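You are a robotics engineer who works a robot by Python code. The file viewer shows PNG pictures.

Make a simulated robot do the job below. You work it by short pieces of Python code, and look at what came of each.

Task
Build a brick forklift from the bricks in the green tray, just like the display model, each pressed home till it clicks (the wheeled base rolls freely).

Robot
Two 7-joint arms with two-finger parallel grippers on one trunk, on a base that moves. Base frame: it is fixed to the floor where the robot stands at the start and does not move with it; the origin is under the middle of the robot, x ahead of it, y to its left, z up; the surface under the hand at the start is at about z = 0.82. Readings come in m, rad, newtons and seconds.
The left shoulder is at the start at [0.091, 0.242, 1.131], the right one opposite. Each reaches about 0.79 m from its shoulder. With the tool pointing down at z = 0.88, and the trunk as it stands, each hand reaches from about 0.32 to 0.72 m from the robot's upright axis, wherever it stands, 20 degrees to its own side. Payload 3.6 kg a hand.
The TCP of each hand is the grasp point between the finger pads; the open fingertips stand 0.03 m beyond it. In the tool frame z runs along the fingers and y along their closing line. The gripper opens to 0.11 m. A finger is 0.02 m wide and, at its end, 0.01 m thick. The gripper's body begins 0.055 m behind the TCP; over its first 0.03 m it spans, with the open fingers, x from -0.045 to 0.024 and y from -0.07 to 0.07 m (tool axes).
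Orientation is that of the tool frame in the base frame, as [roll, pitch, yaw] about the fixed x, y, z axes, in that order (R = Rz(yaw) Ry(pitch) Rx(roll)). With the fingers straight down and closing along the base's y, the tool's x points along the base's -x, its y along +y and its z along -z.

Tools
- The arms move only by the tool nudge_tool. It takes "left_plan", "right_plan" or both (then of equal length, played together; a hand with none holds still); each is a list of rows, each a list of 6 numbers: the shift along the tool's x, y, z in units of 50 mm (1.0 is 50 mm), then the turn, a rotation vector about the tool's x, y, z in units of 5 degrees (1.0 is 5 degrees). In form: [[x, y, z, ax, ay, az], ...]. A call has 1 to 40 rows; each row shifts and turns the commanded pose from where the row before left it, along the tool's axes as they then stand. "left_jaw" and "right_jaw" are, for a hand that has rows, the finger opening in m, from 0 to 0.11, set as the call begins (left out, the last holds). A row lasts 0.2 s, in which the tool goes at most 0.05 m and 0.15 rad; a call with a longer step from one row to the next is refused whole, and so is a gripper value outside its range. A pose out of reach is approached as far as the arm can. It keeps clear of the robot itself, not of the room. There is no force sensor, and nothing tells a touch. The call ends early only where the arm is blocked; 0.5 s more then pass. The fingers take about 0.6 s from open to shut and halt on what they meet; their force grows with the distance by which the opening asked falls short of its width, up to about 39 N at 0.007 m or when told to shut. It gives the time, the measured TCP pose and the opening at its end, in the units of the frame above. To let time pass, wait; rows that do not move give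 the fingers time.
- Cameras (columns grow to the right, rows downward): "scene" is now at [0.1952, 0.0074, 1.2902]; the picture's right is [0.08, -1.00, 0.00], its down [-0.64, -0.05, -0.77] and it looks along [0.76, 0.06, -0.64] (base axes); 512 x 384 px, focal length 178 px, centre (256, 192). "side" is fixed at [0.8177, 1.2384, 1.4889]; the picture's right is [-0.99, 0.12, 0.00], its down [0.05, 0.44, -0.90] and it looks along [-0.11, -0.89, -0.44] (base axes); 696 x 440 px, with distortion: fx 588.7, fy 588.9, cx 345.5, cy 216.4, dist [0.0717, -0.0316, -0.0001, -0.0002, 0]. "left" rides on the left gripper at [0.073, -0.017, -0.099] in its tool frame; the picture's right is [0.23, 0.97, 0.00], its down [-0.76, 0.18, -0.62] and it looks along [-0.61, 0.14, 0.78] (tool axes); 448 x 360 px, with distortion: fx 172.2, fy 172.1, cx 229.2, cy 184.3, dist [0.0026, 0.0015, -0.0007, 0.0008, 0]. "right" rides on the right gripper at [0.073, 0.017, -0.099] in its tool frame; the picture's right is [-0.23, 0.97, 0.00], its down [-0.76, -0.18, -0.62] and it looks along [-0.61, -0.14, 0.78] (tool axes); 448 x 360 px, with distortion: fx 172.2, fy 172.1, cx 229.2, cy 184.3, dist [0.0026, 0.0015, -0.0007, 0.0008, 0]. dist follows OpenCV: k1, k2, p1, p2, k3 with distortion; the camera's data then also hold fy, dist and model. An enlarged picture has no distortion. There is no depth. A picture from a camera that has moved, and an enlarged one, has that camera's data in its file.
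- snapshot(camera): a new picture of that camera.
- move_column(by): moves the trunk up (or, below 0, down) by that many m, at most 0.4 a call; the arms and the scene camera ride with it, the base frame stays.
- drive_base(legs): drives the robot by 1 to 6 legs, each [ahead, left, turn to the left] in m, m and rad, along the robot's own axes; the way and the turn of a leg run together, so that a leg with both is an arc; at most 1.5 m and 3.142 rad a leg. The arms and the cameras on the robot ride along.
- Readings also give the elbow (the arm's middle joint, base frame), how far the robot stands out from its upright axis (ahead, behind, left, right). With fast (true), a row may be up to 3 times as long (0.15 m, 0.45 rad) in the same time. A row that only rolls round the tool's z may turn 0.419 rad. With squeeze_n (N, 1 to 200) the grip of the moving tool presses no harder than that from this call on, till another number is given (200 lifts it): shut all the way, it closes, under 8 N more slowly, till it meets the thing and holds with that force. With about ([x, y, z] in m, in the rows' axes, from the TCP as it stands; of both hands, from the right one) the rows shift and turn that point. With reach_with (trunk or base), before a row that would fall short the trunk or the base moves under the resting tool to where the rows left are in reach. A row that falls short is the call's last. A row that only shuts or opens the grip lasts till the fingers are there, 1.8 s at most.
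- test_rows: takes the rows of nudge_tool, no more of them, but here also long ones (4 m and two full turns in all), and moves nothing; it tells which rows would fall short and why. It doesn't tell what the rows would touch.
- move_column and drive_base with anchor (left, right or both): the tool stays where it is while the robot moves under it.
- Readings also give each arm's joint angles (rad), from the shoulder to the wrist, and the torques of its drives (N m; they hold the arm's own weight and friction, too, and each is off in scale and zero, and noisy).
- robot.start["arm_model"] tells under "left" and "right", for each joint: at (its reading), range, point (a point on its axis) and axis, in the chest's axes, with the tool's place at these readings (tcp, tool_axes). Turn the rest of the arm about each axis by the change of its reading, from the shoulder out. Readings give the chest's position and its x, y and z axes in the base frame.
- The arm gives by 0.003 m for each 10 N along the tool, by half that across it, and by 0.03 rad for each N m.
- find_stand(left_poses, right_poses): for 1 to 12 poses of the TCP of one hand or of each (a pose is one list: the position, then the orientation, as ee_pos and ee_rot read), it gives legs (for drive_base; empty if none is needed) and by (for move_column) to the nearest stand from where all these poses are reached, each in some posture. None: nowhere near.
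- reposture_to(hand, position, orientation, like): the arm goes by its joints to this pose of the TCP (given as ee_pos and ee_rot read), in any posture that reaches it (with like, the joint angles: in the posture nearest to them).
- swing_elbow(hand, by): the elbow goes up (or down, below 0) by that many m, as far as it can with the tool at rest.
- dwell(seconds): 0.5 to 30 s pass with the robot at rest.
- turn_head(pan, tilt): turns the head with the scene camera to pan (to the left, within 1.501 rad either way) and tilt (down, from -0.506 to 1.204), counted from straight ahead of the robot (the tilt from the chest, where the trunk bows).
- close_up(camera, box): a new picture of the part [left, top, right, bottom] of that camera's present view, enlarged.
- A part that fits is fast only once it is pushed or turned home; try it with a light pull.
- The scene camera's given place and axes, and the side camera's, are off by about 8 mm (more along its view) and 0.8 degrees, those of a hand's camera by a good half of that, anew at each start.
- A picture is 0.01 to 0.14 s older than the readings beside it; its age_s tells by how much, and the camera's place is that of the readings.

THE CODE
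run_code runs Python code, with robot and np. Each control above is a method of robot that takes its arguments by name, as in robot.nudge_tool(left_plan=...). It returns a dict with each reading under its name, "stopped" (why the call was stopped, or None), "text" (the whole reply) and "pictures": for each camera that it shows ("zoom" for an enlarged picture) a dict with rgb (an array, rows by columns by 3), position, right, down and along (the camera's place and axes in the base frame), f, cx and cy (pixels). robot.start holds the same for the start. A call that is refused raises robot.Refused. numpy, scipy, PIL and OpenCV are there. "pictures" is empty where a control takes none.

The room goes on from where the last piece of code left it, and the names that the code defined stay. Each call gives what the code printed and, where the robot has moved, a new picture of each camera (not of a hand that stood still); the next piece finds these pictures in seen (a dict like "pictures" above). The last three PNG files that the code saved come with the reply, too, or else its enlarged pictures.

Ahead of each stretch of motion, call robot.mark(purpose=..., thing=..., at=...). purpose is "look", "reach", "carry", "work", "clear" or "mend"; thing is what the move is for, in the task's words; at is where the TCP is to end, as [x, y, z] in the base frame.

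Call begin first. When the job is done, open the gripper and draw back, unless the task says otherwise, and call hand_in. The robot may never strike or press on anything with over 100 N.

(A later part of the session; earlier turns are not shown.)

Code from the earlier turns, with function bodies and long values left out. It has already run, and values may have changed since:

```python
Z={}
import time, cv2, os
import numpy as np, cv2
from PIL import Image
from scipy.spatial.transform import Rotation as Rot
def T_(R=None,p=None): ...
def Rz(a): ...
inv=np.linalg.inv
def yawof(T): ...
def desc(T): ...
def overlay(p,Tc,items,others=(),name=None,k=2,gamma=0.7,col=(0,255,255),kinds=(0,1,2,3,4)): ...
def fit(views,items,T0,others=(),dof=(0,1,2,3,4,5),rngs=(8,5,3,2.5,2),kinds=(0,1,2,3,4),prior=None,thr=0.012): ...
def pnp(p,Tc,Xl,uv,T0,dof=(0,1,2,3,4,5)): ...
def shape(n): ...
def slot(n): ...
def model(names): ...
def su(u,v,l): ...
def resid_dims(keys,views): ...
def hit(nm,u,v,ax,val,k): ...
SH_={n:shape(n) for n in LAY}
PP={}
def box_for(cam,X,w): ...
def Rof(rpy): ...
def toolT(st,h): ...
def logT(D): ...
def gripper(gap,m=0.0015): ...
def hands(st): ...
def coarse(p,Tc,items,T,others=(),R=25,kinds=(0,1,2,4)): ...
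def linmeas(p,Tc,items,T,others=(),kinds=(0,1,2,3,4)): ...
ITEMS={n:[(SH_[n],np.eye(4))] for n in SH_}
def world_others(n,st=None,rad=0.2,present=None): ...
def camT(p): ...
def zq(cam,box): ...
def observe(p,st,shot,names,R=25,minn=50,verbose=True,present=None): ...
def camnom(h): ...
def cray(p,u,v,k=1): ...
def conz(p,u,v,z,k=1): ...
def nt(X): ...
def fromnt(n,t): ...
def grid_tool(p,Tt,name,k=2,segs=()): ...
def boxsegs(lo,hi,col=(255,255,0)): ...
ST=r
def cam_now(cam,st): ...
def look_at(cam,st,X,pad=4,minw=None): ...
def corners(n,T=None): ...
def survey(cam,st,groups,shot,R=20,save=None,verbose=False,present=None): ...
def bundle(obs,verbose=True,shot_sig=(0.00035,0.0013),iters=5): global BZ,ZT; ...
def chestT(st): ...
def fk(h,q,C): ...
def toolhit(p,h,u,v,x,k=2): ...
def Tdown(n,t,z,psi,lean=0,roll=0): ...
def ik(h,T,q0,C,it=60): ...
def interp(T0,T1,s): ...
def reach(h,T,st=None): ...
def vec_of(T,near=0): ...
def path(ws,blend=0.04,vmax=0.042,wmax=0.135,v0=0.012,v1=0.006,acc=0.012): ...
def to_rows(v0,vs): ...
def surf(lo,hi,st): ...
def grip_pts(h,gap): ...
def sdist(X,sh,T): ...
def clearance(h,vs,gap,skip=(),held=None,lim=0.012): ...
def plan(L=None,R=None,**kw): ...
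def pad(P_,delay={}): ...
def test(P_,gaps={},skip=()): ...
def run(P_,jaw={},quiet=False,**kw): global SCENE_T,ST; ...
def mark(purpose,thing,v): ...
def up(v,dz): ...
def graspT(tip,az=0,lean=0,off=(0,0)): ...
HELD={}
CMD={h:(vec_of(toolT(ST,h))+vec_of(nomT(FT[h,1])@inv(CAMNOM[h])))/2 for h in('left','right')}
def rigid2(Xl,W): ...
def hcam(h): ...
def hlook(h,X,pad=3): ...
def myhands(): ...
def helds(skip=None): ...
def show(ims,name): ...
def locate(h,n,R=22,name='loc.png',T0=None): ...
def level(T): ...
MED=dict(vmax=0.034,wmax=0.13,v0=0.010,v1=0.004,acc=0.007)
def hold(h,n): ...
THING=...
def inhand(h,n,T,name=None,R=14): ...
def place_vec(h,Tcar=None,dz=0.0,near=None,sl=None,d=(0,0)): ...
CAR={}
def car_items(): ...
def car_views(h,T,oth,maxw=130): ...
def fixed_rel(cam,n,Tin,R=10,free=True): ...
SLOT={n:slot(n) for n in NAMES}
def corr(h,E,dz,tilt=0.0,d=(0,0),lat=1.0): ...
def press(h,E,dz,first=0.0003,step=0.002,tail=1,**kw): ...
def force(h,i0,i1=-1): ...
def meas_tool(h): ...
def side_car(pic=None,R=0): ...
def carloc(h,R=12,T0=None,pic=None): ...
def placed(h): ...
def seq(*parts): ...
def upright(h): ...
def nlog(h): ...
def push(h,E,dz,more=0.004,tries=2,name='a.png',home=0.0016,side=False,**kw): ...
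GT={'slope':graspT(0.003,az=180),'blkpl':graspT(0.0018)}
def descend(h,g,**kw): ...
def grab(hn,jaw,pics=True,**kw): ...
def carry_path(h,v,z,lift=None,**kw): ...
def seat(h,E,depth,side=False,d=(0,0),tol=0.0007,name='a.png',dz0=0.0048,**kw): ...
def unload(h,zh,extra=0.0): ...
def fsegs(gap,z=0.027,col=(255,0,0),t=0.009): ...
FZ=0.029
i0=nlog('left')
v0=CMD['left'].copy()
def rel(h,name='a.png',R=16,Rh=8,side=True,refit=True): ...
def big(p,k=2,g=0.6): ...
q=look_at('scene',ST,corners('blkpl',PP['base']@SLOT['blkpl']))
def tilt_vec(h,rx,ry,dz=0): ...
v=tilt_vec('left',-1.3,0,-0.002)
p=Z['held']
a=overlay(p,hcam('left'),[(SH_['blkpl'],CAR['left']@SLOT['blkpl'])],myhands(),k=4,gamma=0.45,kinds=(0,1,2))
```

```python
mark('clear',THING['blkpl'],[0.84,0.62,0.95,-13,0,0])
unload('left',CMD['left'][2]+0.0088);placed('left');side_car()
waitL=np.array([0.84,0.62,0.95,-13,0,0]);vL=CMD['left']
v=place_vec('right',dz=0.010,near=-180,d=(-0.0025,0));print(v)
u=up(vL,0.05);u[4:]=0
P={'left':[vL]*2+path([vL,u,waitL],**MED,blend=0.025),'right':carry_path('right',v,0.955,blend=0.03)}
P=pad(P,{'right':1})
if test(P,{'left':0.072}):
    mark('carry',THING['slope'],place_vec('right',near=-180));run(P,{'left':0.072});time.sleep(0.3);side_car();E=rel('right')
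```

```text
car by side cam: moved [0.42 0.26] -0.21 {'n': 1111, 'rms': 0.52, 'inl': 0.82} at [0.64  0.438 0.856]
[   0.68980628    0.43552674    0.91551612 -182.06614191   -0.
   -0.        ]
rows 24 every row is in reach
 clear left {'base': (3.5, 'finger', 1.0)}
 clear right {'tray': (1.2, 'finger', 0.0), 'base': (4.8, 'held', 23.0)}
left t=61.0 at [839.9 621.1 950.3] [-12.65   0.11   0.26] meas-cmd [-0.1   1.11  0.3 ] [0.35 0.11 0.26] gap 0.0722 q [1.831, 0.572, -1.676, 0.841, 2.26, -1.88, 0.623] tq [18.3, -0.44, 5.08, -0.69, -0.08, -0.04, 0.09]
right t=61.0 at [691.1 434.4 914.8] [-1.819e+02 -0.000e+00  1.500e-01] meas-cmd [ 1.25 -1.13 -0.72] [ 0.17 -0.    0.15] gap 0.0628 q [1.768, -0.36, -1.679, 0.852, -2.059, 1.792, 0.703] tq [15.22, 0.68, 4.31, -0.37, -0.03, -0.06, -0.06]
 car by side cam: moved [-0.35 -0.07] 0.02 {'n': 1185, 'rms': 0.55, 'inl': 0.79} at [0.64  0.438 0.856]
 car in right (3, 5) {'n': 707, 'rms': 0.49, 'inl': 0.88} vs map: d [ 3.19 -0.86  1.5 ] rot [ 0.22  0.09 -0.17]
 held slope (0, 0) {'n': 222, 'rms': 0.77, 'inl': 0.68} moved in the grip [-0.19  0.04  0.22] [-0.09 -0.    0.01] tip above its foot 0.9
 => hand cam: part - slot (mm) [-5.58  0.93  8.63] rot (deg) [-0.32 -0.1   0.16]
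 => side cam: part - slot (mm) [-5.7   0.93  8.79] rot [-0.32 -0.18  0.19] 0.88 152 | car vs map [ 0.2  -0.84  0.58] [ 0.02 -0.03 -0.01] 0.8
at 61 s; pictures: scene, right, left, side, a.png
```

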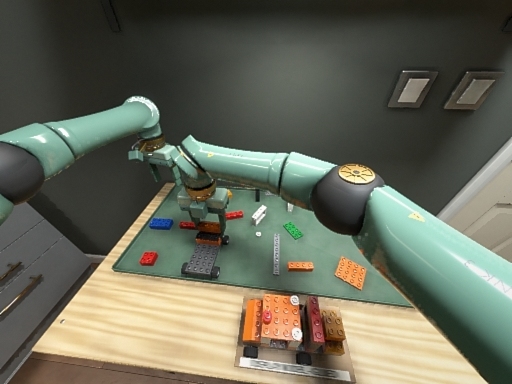

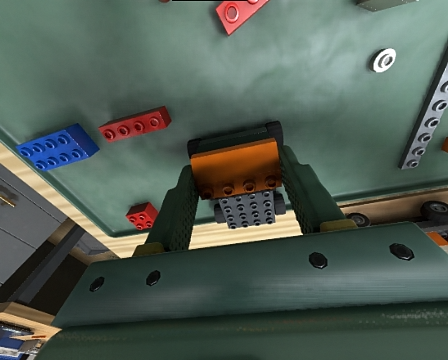

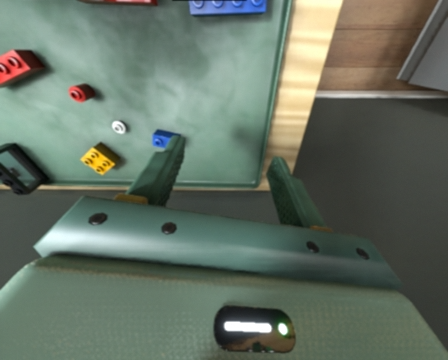

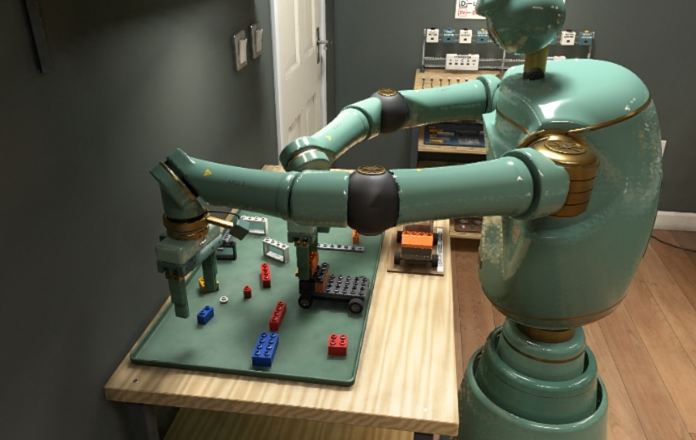

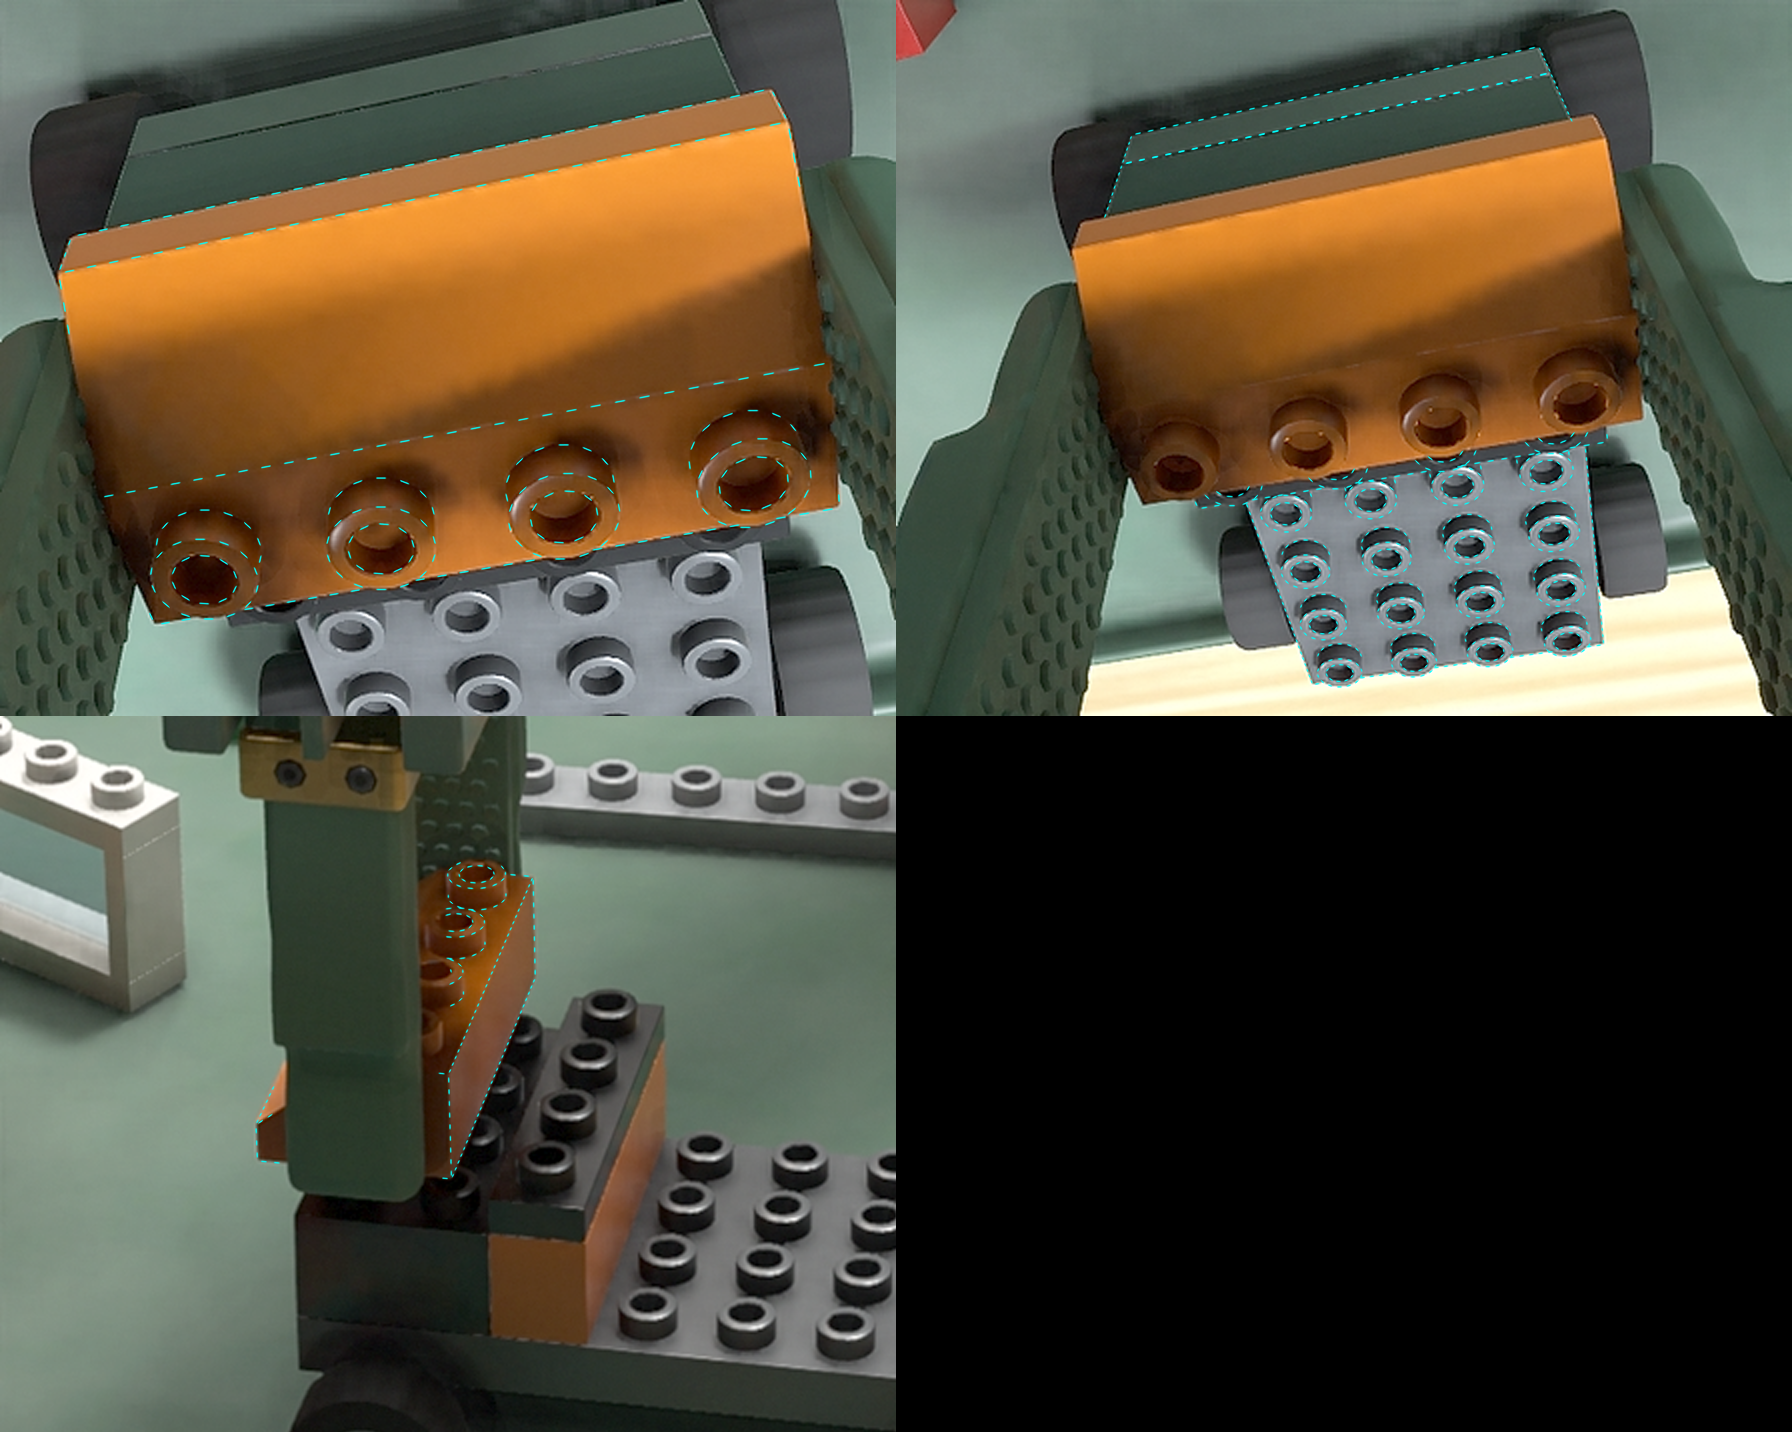

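```python
E,zh=seat('right',E,-0.010,side=True,d=(-0.0002,0),home=0.0005,tries=1)
```

```text
car in right (4, 9) {'n': 701, 'rms': 0.63, 'inl': 0.79} vs map: d [ 2.97 -0.21  1.7 ] rot [0.17 0.28 0.17]
 held slope 0 {'n': 215, 'rms': 0.67, 'inl': 0.71} moved in the grip [-0.   -0.01 -0.01] [-0.04  0.01 -0.01] tip above its foot 0.9
 => hand cam: part - slot (mm) [-0.61 -0.31  4.45] rot (deg) [-0.3  -0.27 -0.34]
 => side cam: part - slot (mm) [-0.59 -0.31  4.91] rot [-0.3  -0.21 -0.33] 0.84 145 | car vs map [ 0.25 -1.11  0.79] [ 0.01  0.01 -0.01] 0.8
right t=63.9 at [685.3 435.9 904.9] [-182.42   -0.23    0.26] meas-cmd [ 0.51 -0.41  7.66] [-0.45 -0.23  0.26] gap 0.0628 q [1.747, -0.36, -1.686, 0.867, -2.07, 1.775, 0.737] tq [5.96, -0.51, -0.73, 0.03, 0.22, -0.01, -0.13]
force [-2.6 -6.2 25.7] cmd dz -10.0
 car in right (3, 1) {'n': 734, 'rms': 0.56, 'inl': 0.79} vs map: d [ 2.75 -0.32 -7.82] rot [ 0.14 -0.11  0.08]
 held slope (0, 0) {'n': 212, 'rms': 0.65, 'inl': 0.7} moved in the grip [ 0.02 -0.    0.  ] [-0.03 -0.02 -0.03] tip above its foot 0.9
 => hand cam: part - slot (mm) [ 0.01 -0.07 -0.16] rot (deg) [-0.3   0.1  -0.05]
 => side cam: part - slot (mm) [-0.01 -0.07  0.13] rot [-0.3   0.1  -0.01] 0.8 99 | car vs map [-0.46 -0.51  0.28] [ 0.04  0.03 -0.31] 0.8
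at 64 s; pictures: scene, right, side, a.png
```

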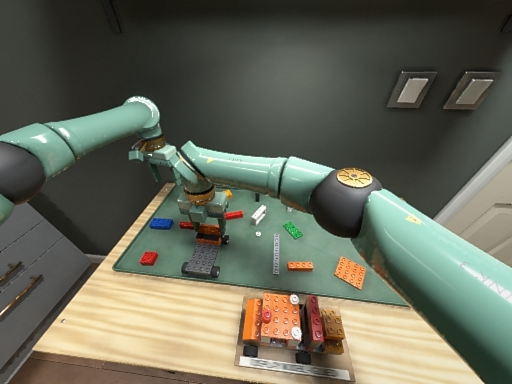

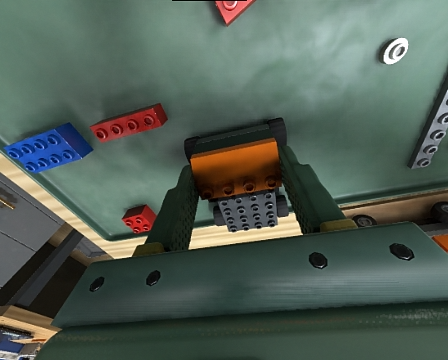

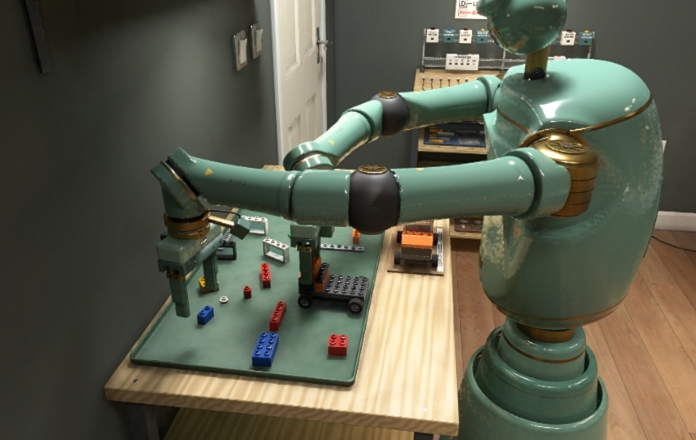

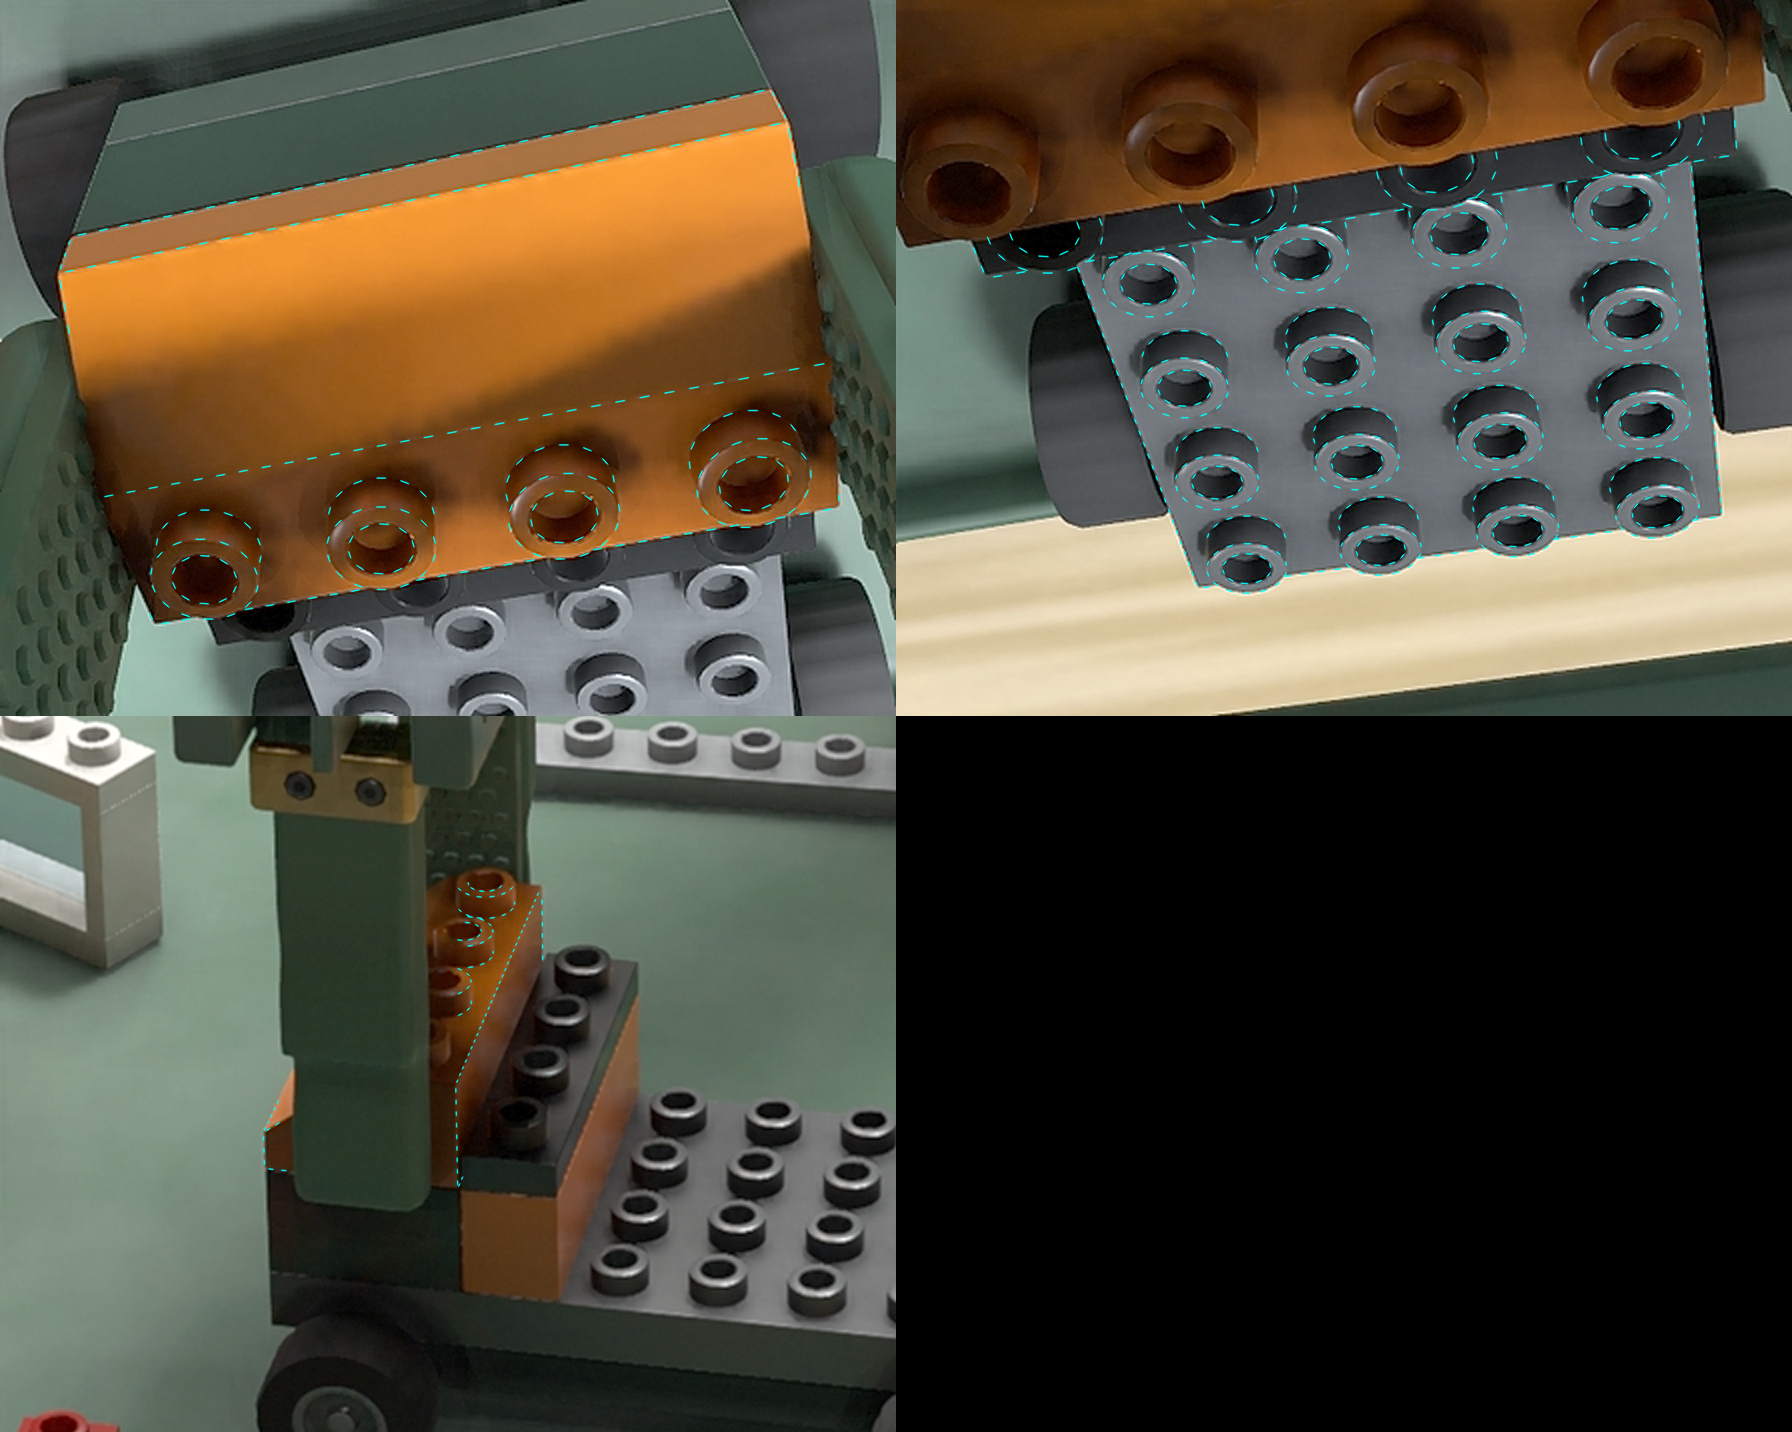

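```python
GT['ww1']=graspT(0.023,az=-90,lean=-12)
g=vec_of(PP['ww1']@GT['ww1'],-180);pl=vec_of(PP['base']@SLOT['ww1']@GT['ww1'],-90);print(g,pl)
print(clearance('right',[up(g,0.03),g],0.04,lim=0.03),clearance('right',[pl],0.03,lim=0.03,skip=('ww1',)))
mark('clear',THING['slope'],up(CMD['right'],0.06))
unload('right',zh,-0.0005);placed('right');vR=CMD['right']
P={'right':[vR]*2+path([vR,up(vR,0.05),up(g,0.075),up(g,0.03)],**MED,blend=0.025)}
if test(P,{'right':0.072}):
    run({'right':P['right'][:5]},{'right':0.072},quiet=True) if 0 else None
    mark('reach',THING['ww1'],g);run(P,{'right':0.072});time.sleep(0.3);side_car('b.png')
    Tw=locate('right','ww1',name='a.png')
```

```text
[   0.86413767    0.19658954    0.87751736 -184.4233367   -12.
   -0.        ] [ 6.63732235e-01  4.30743847e-01  9.35178321e-01 -9.20379803e+01
 -1.20000000e+01  2.54444375e-14]
{'wall': (16.3, 'camera', 0.0), 'ww1': (12.3, 'finger', 1.0), 'tray': (23.0, 'finger', 1.0)} {'base': (21.6, 'finger', 0.0)}
rows 17 every row is in reach
 clear right {'base': (4.0, 'finger', 2.0)}
right t=68.8 at [864.3 194.7 906.2] [-184.36  -11.97    0.21] meas-cmd [ 0.12 -1.93 -1.32] [0.06 0.03 0.21] gap 0.0715 q [1.758, 0.159, -1.698, 0.927, -2.131, 1.576, 0.424] tq [18.88, 0.32, 4.64, -0.42, -0.14, -0.18, -0.08]
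 car by side cam: moved [-0.52  0.21] -0.11 {'n': 1461, 'rms': 0.55, 'inl': 0.83} at [0.64  0.437 0.856]
right ww1 shift (-2, 16) 0.47 {'n': 274, 'rms': 0.81, 'inl': 0.68} d(n,t,z) [-3.05  1.25  0.77] rot [ 0.    0.21 -0.01]
at 69 s; pictures: scene, right, side, b.png, a.png
```

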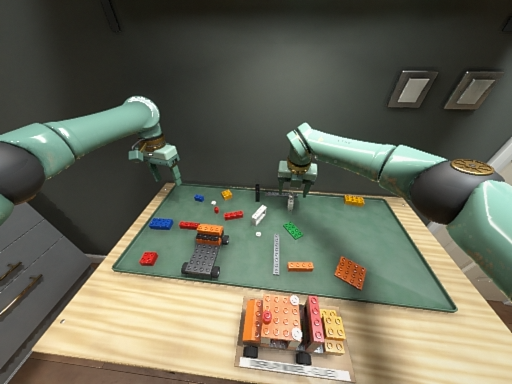

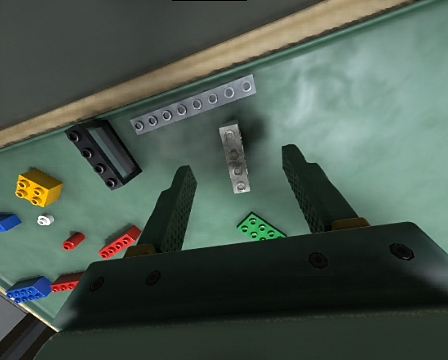

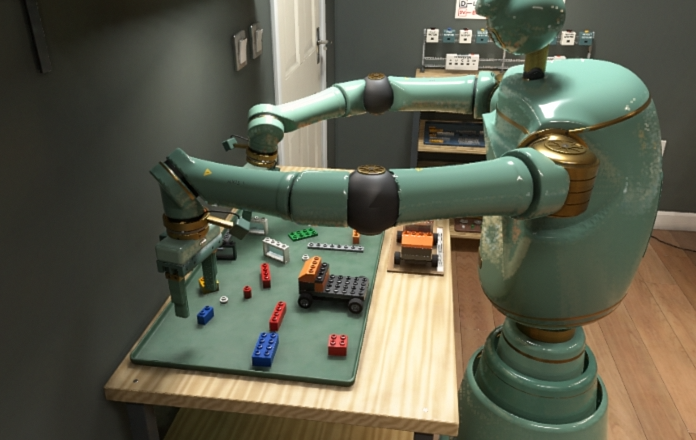

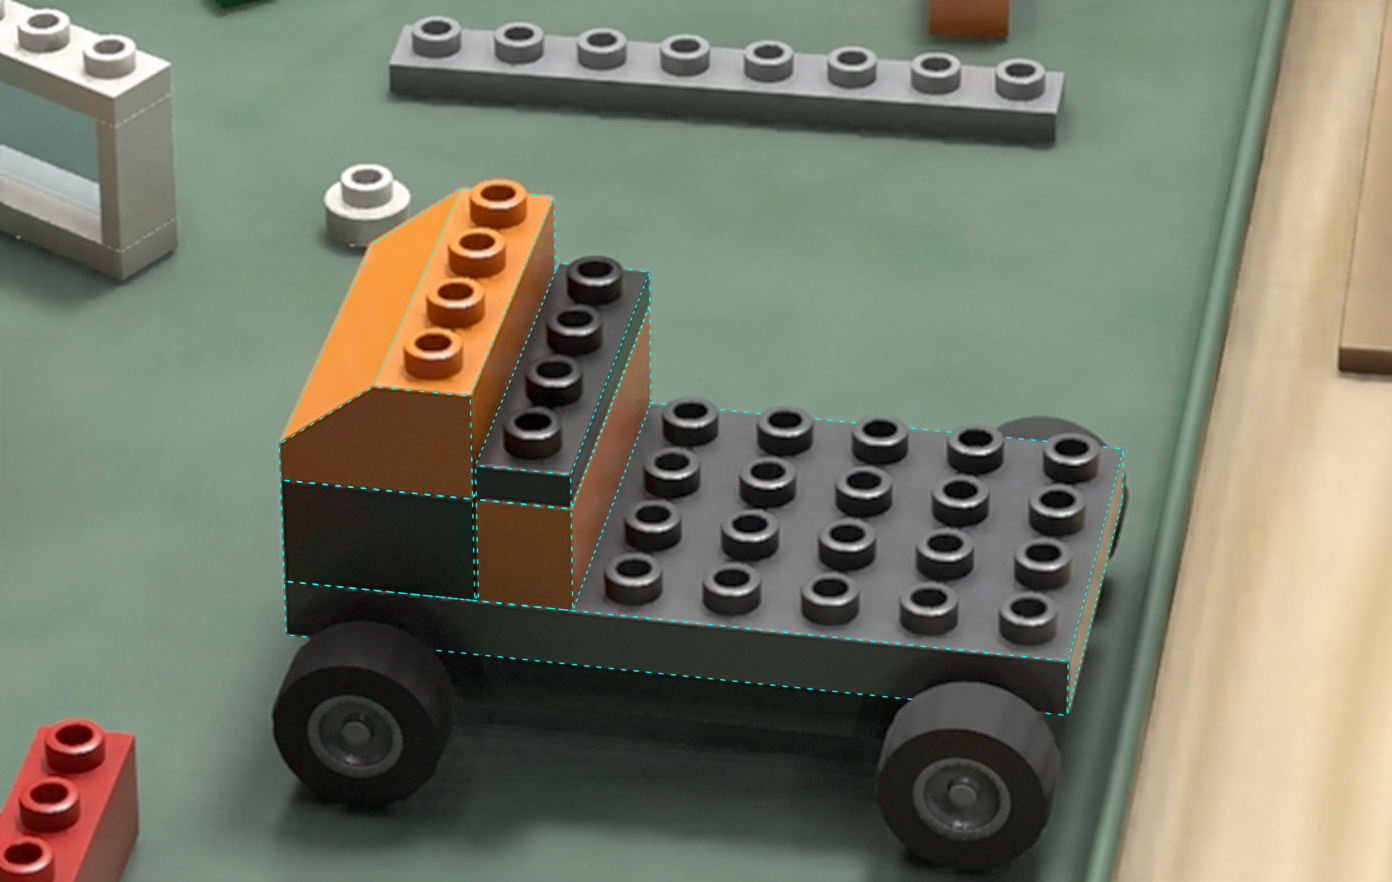

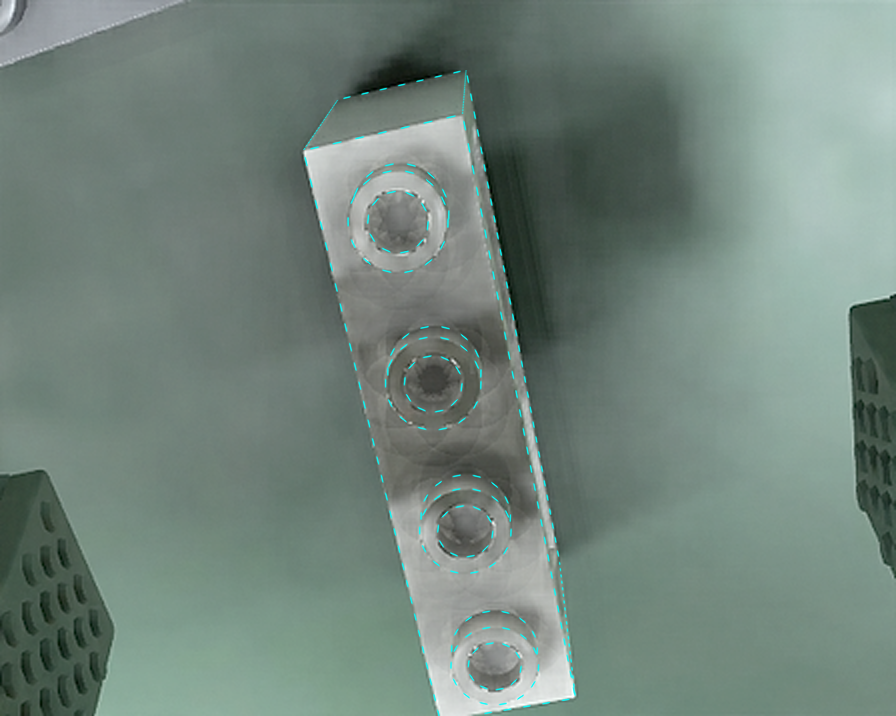

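```python
def graspT(tip,az=0,lean=0,off=(0,0)):
    R=Rz(np.radians(az+180))@np.diag([-1.,1,-1])@Rot.from_euler('y',-np.radians(lean)).as_matrix()
    c_=np.array([off[0],off[1],tip+0.0095*abs(np.sin(np.radians(lean)))]);return T_(R,c_-R@np.array([-0.001,0,FZ]))
TgL=locate('right','greyL',name='b.png')
GT['ww1']=graspT(0.023,az=-90,lean=-12,off=(0,0.002))
PP['ww1']=level(Tw);g=vec_of(PP['ww1']@GT['ww1'],-180)
P={'right':descend('right',g)}
if test(P,{'right':0.03}):
    run(P,{'right':0.03});time.sleep(0.2);Tw=locate('right','ww1',name=None);print(desc(inv(Tdown(*CMD['right']))@Tw))
    if abs((inv(Tdown(*CMD['right']))@Tw)[1,3])<0.0015: grab({'right':('ww1',Tw)},{'right':0.0})
```

```text
right greyL shift (0, 12) 0.61 {'n': 458, 'rms': 0.67, 'inl': 0.72} d(n,t,z) [-2.99  1.21  0.44] rot [-0.01 -0.01 -0.05]
rows 4 every row is in reach
 clear right {'ww1': (7.3, 'finger', 3.0)}
right t=69.9 at [860.  196.5 877.8] [-184.36  -11.97    0.21] meas-cmd [-0.09 -1.46 -0.69] [0.07 0.03 0.21] gap 0.0299 q [1.707, 0.159, -1.703, 0.935, -2.149, 1.527, 0.464] tq [19.04, 0.54, 4.76, -0.31, -0.21, -0.25, -0.08]
right ww1 shift (1, -3) 0.49 {'n': 283, 'rms': 0.74, 'inl': 0.69} d(n,t,z) [ 0.61 -0.48  0.17] rot [0.   0.21 0.09]
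p(mm)=[-3.57  0.43 53.81] rpy=[-168.     -0.19  -90.13]
right t=70.5 at [860.5 196.  878.5] [-184.36  -11.97    0.21] meas-cmd [ 0.45 -1.94  0.01] [0.07 0.03 0.21] gap 0.0147 q [1.707, 0.157, -1.703, 0.927, -2.147, 1.527, 0.459] tq [18.86, 0.58, 4.61, -0.23, -0.12, -0.15, -0.09]
in hand right ww1 (-1, 4) {'n': 197, 'rms': 0.89, 'inl': 0.61} p(mm)=[-4.34  0.46 53.84] rpy=[-167.99   -0.97  -90.27]
at 71 s; pictures: scene, right, side, b.png, g_right.png
```

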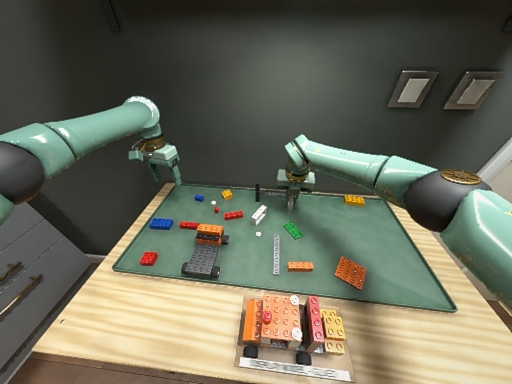

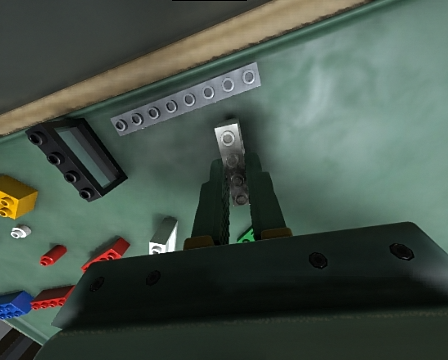

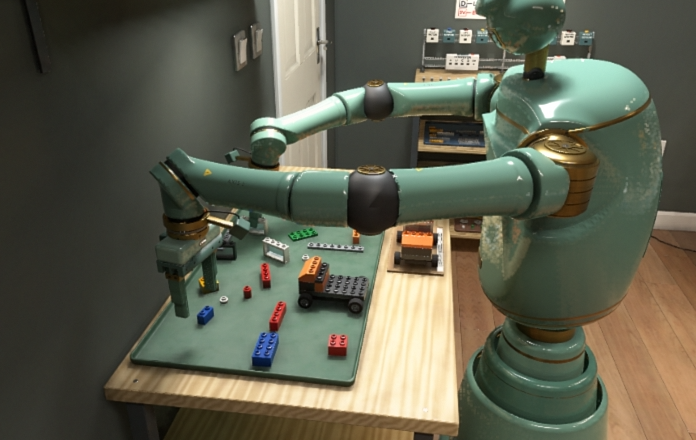

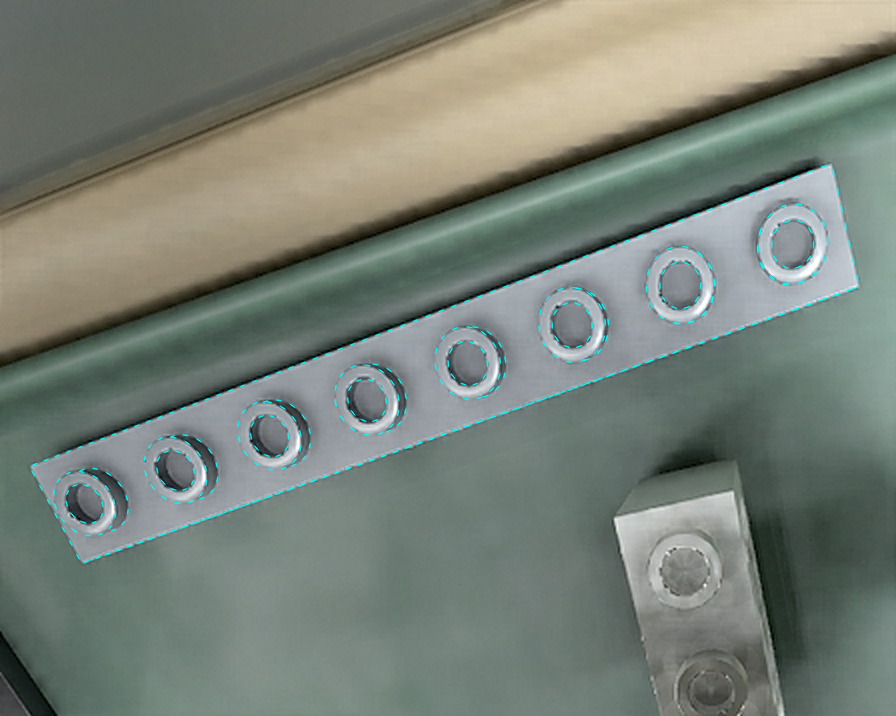

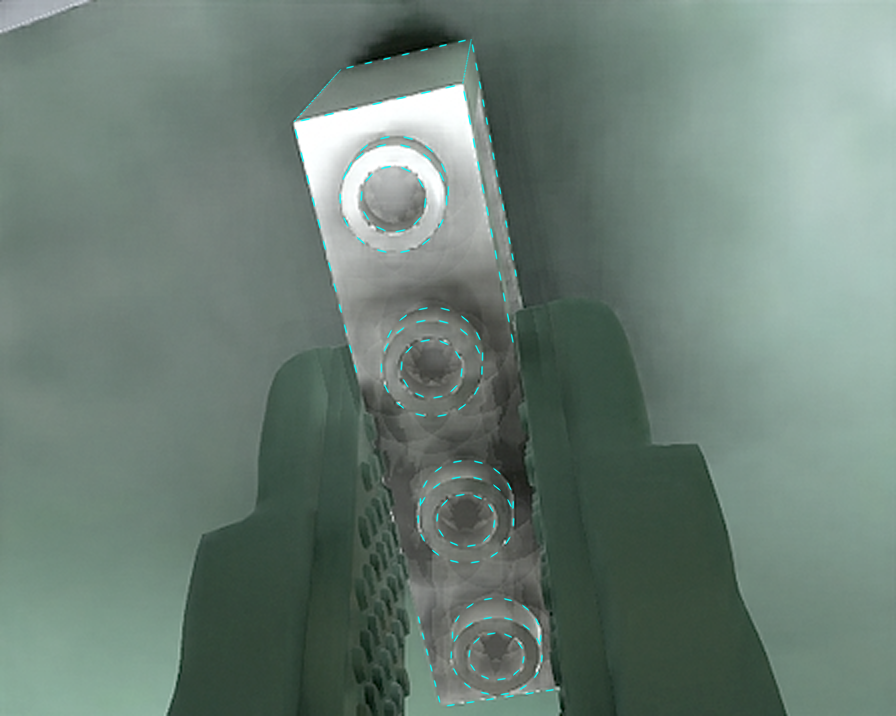

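```python
upright('right')
v=place_vec('right',dz=0.009,near=-90,d=(0.003,0));print(v)
P={'right':carry_path('right',v,0.982)}
if test(P):
    mark('carry',THING['ww1'],place_vec('right',near=-90));run(P);time.sleep(0.3);E=rel('right')
```

```text
[ 6.61139275e-01  4.29671941e-01  9.44407614e-01 -9.22020033e+01
 -1.20000000e+01  2.54444375e-14]
rows 19 every row is in reach
 clear right {'base': (3.6, 'held', 18.0)}
right t=74.7 at [662.6 430.1 942. ] [-9.240e+01 -1.186e+01 -3.000e-02] meas-cmd [ 1.5   0.42 -2.41] [-0.2   0.14 -0.03] gap 0.0147 q [1.834, -0.141, -1.653, 1.274, -1.918, 1.541, -0.553] tq [15.0, 1.35, 6.08, -0.91, 0.07, -0.18, -0.11]
 car in right (-1, 3) {'n': 868, 'rms': 0.72, 'inl': 0.77} vs map: d [2.29 1.2  1.74] rot [-0.28  0.16  0.28]
 held ww1 (-1, 0) {'n': 224, 'rms': 0.79, 'inl': 0.75} moved in the grip [-0.28  0.03 -0.18] [-0.03  0.92 -0.11] tip above its foot 25.4
 => hand cam: part - slot (mm) [ 0.33 -1.21  7.01] rot (deg) [ 0.26  0.76 -0.39]
 => side cam: part - slot (mm) [ 0.37 -1.22  7.43] rot [ 0.26  0.84 -0.43] 0.92 217 | car vs map [ 0.23 -1.22  0.85] [-0.06  0.15  0.14] 0.82
at 75 s; pictures: scene, right, side, a.png
```

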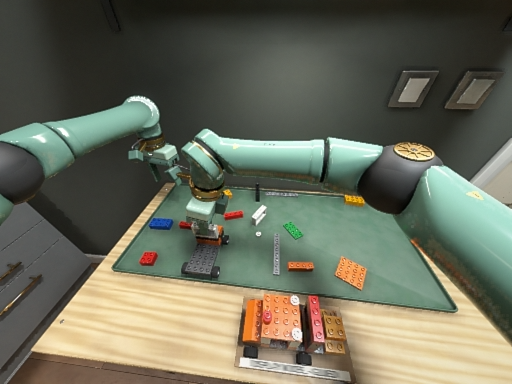

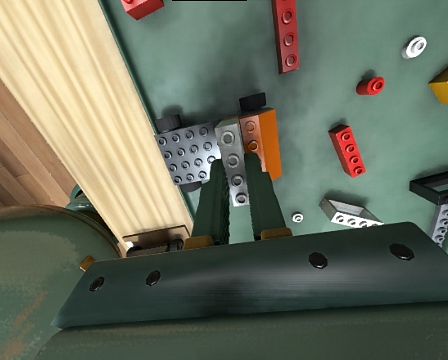

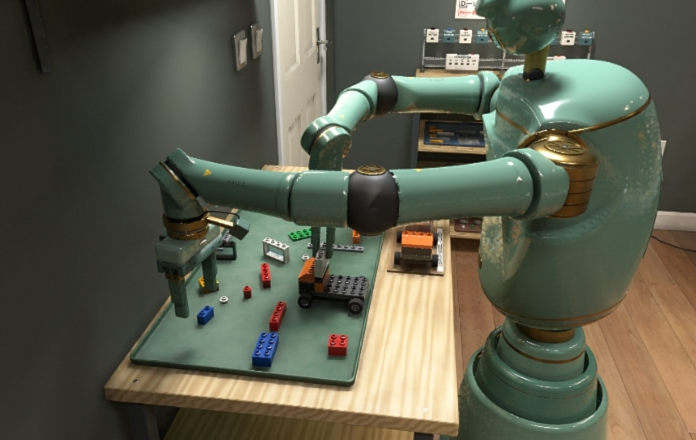

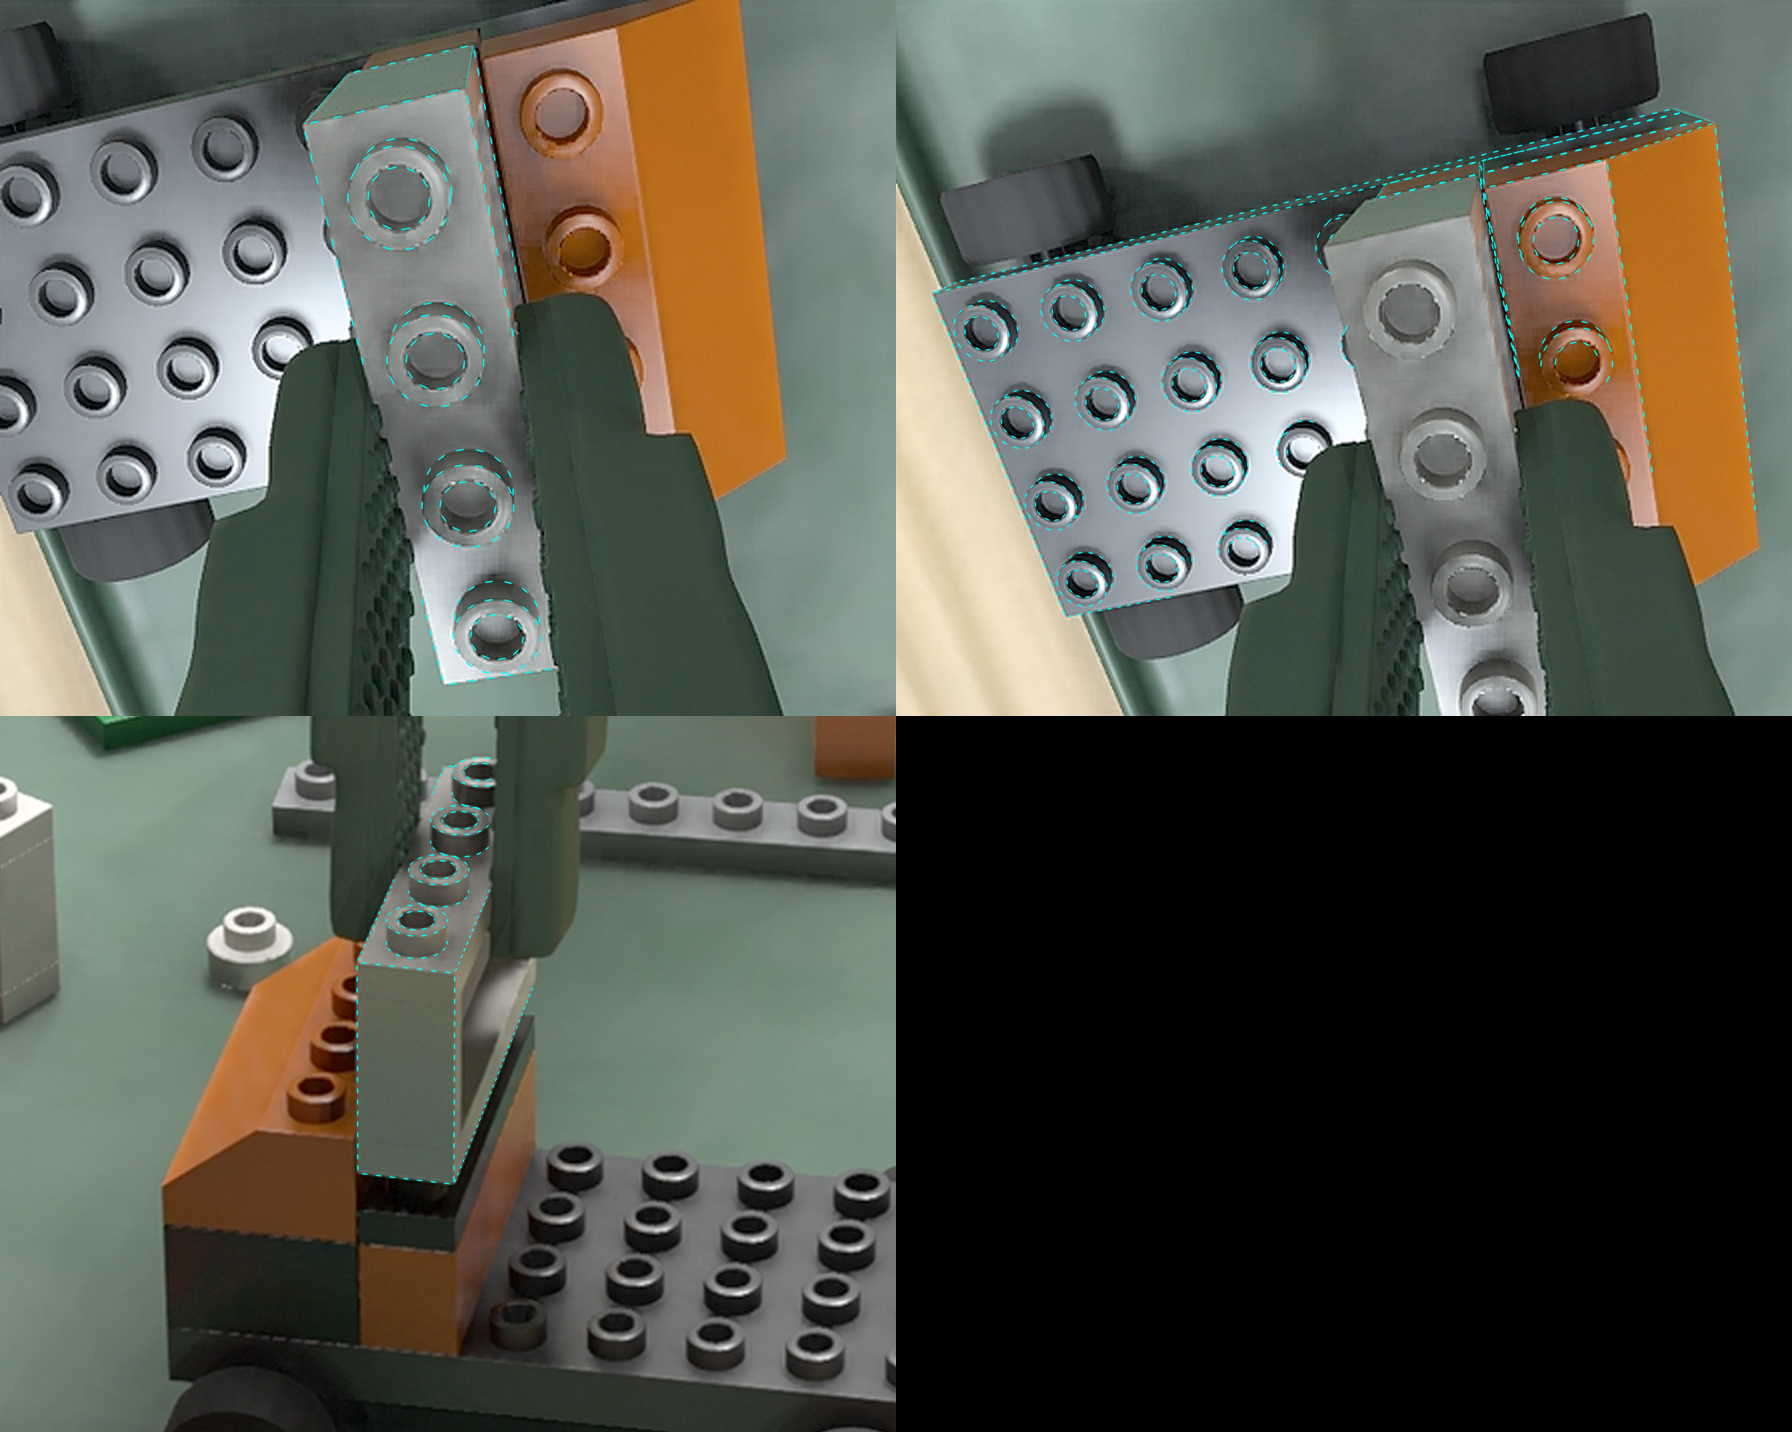

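```python
def seat(h,E,depth,side=False,d=(0,0),tol=0.0007,name='a.png',dz0=0.0048,tilt=0.0,**kw):
    for k in range(3):
        v=corr(h,E,dz0,d=d,lat=0.8 if k else 0.9,tilt=0 if k else tilt);n=max(1,int(np.ceil(np.linalg.norm((v-CMD[h])[:3])/0.003)))
        run({h:[CMD[h]+(v-CMD[h])*(i+1)/n for i in range(n)]+[v]},quiet=True);time.sleep(0.25)
        E=rel(h,side=side,name=name,Rh=0)
        if np.abs(E[:2,3]-d).max()<tol and (abs(yawof(E))<0.012 or SH_[HELD[h][0]].kind=='round'): break
    else: print('not aligned');return E,None
    return push(h,E,depth,name=name,side=side,d=d,**kw)
E,zh=seat('right',E,-0.006,side=True,d=(0.0001,0),home=0.0005,tries=1,tilt=0.9)
```

```text
car in right (1, 6) {'n': 909, 'rms': 0.82, 'inl': 0.76} vs map: d [2.44 1.36 1.2 ] rot [-0.1  -0.11  0.15]
 held ww1 0 {'n': 225, 'rms': 0.79, 'inl': 0.74} moved in the grip [ 0.02  0.01 -0.06] [-0.01 -0.02  0.02] tip above its foot 25.4
 => hand cam: part - slot (mm) [ 0.15 -0.22  5.4 ] rot (deg) [-0.17  0.33  0.11]
 => side cam: part - slot (mm) [ 0.08 -0.22  5.63] rot [-0.16  0.28  0.02] 0.93 223 | car vs map [ 0.35 -1.81  1.15] [-0.08  0.15  0.14] 0.81
right t=76.9 at [661.7 426.5 936. ] [-92.17 -12.49   0.66] meas-cmd [-0.26 -1.73  5.23] [-0.1  -0.26 -0.04] gap 0.0147 q [1.812, -0.133, -1.655, 1.276, -1.916, 1.524, -0.56] tq [9.5, 0.82, 0.59, -0.53, -0.22, 0.18, -0.12]
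force [-2.2 -1.5 16.3] cmd dz -6.0
 car in right (-8, 7) {'n': 1034, 'rms': 0.73, 'inl': 0.71} vs map: d [ 2.49  1.39 -4.74] rot [ 0.14 -0.13  0.2 ]
 held ww1 (0, 0) {'n': 226, 'rms': 0.8, 'inl': 0.74} moved in the grip [-0.25 -0.08  0.11] [-0.06  0.33  0.06] tip above its foot 25.3
 => hand cam: part - slot (mm) [-0.16 -0.03  0.06] rot (deg) [-0.46  0.68  0.03]
 => side cam: part - slot (mm) [-0.06 -0.03  0.21] rot [-0.46  0.41 -0.  ] 0.91 222 | car vs map [ 1.38 -1.73  1.21] [-0.04  0.12  0.1 ] 0.82
at 77 s; pictures: scene, right, side, a.png
```

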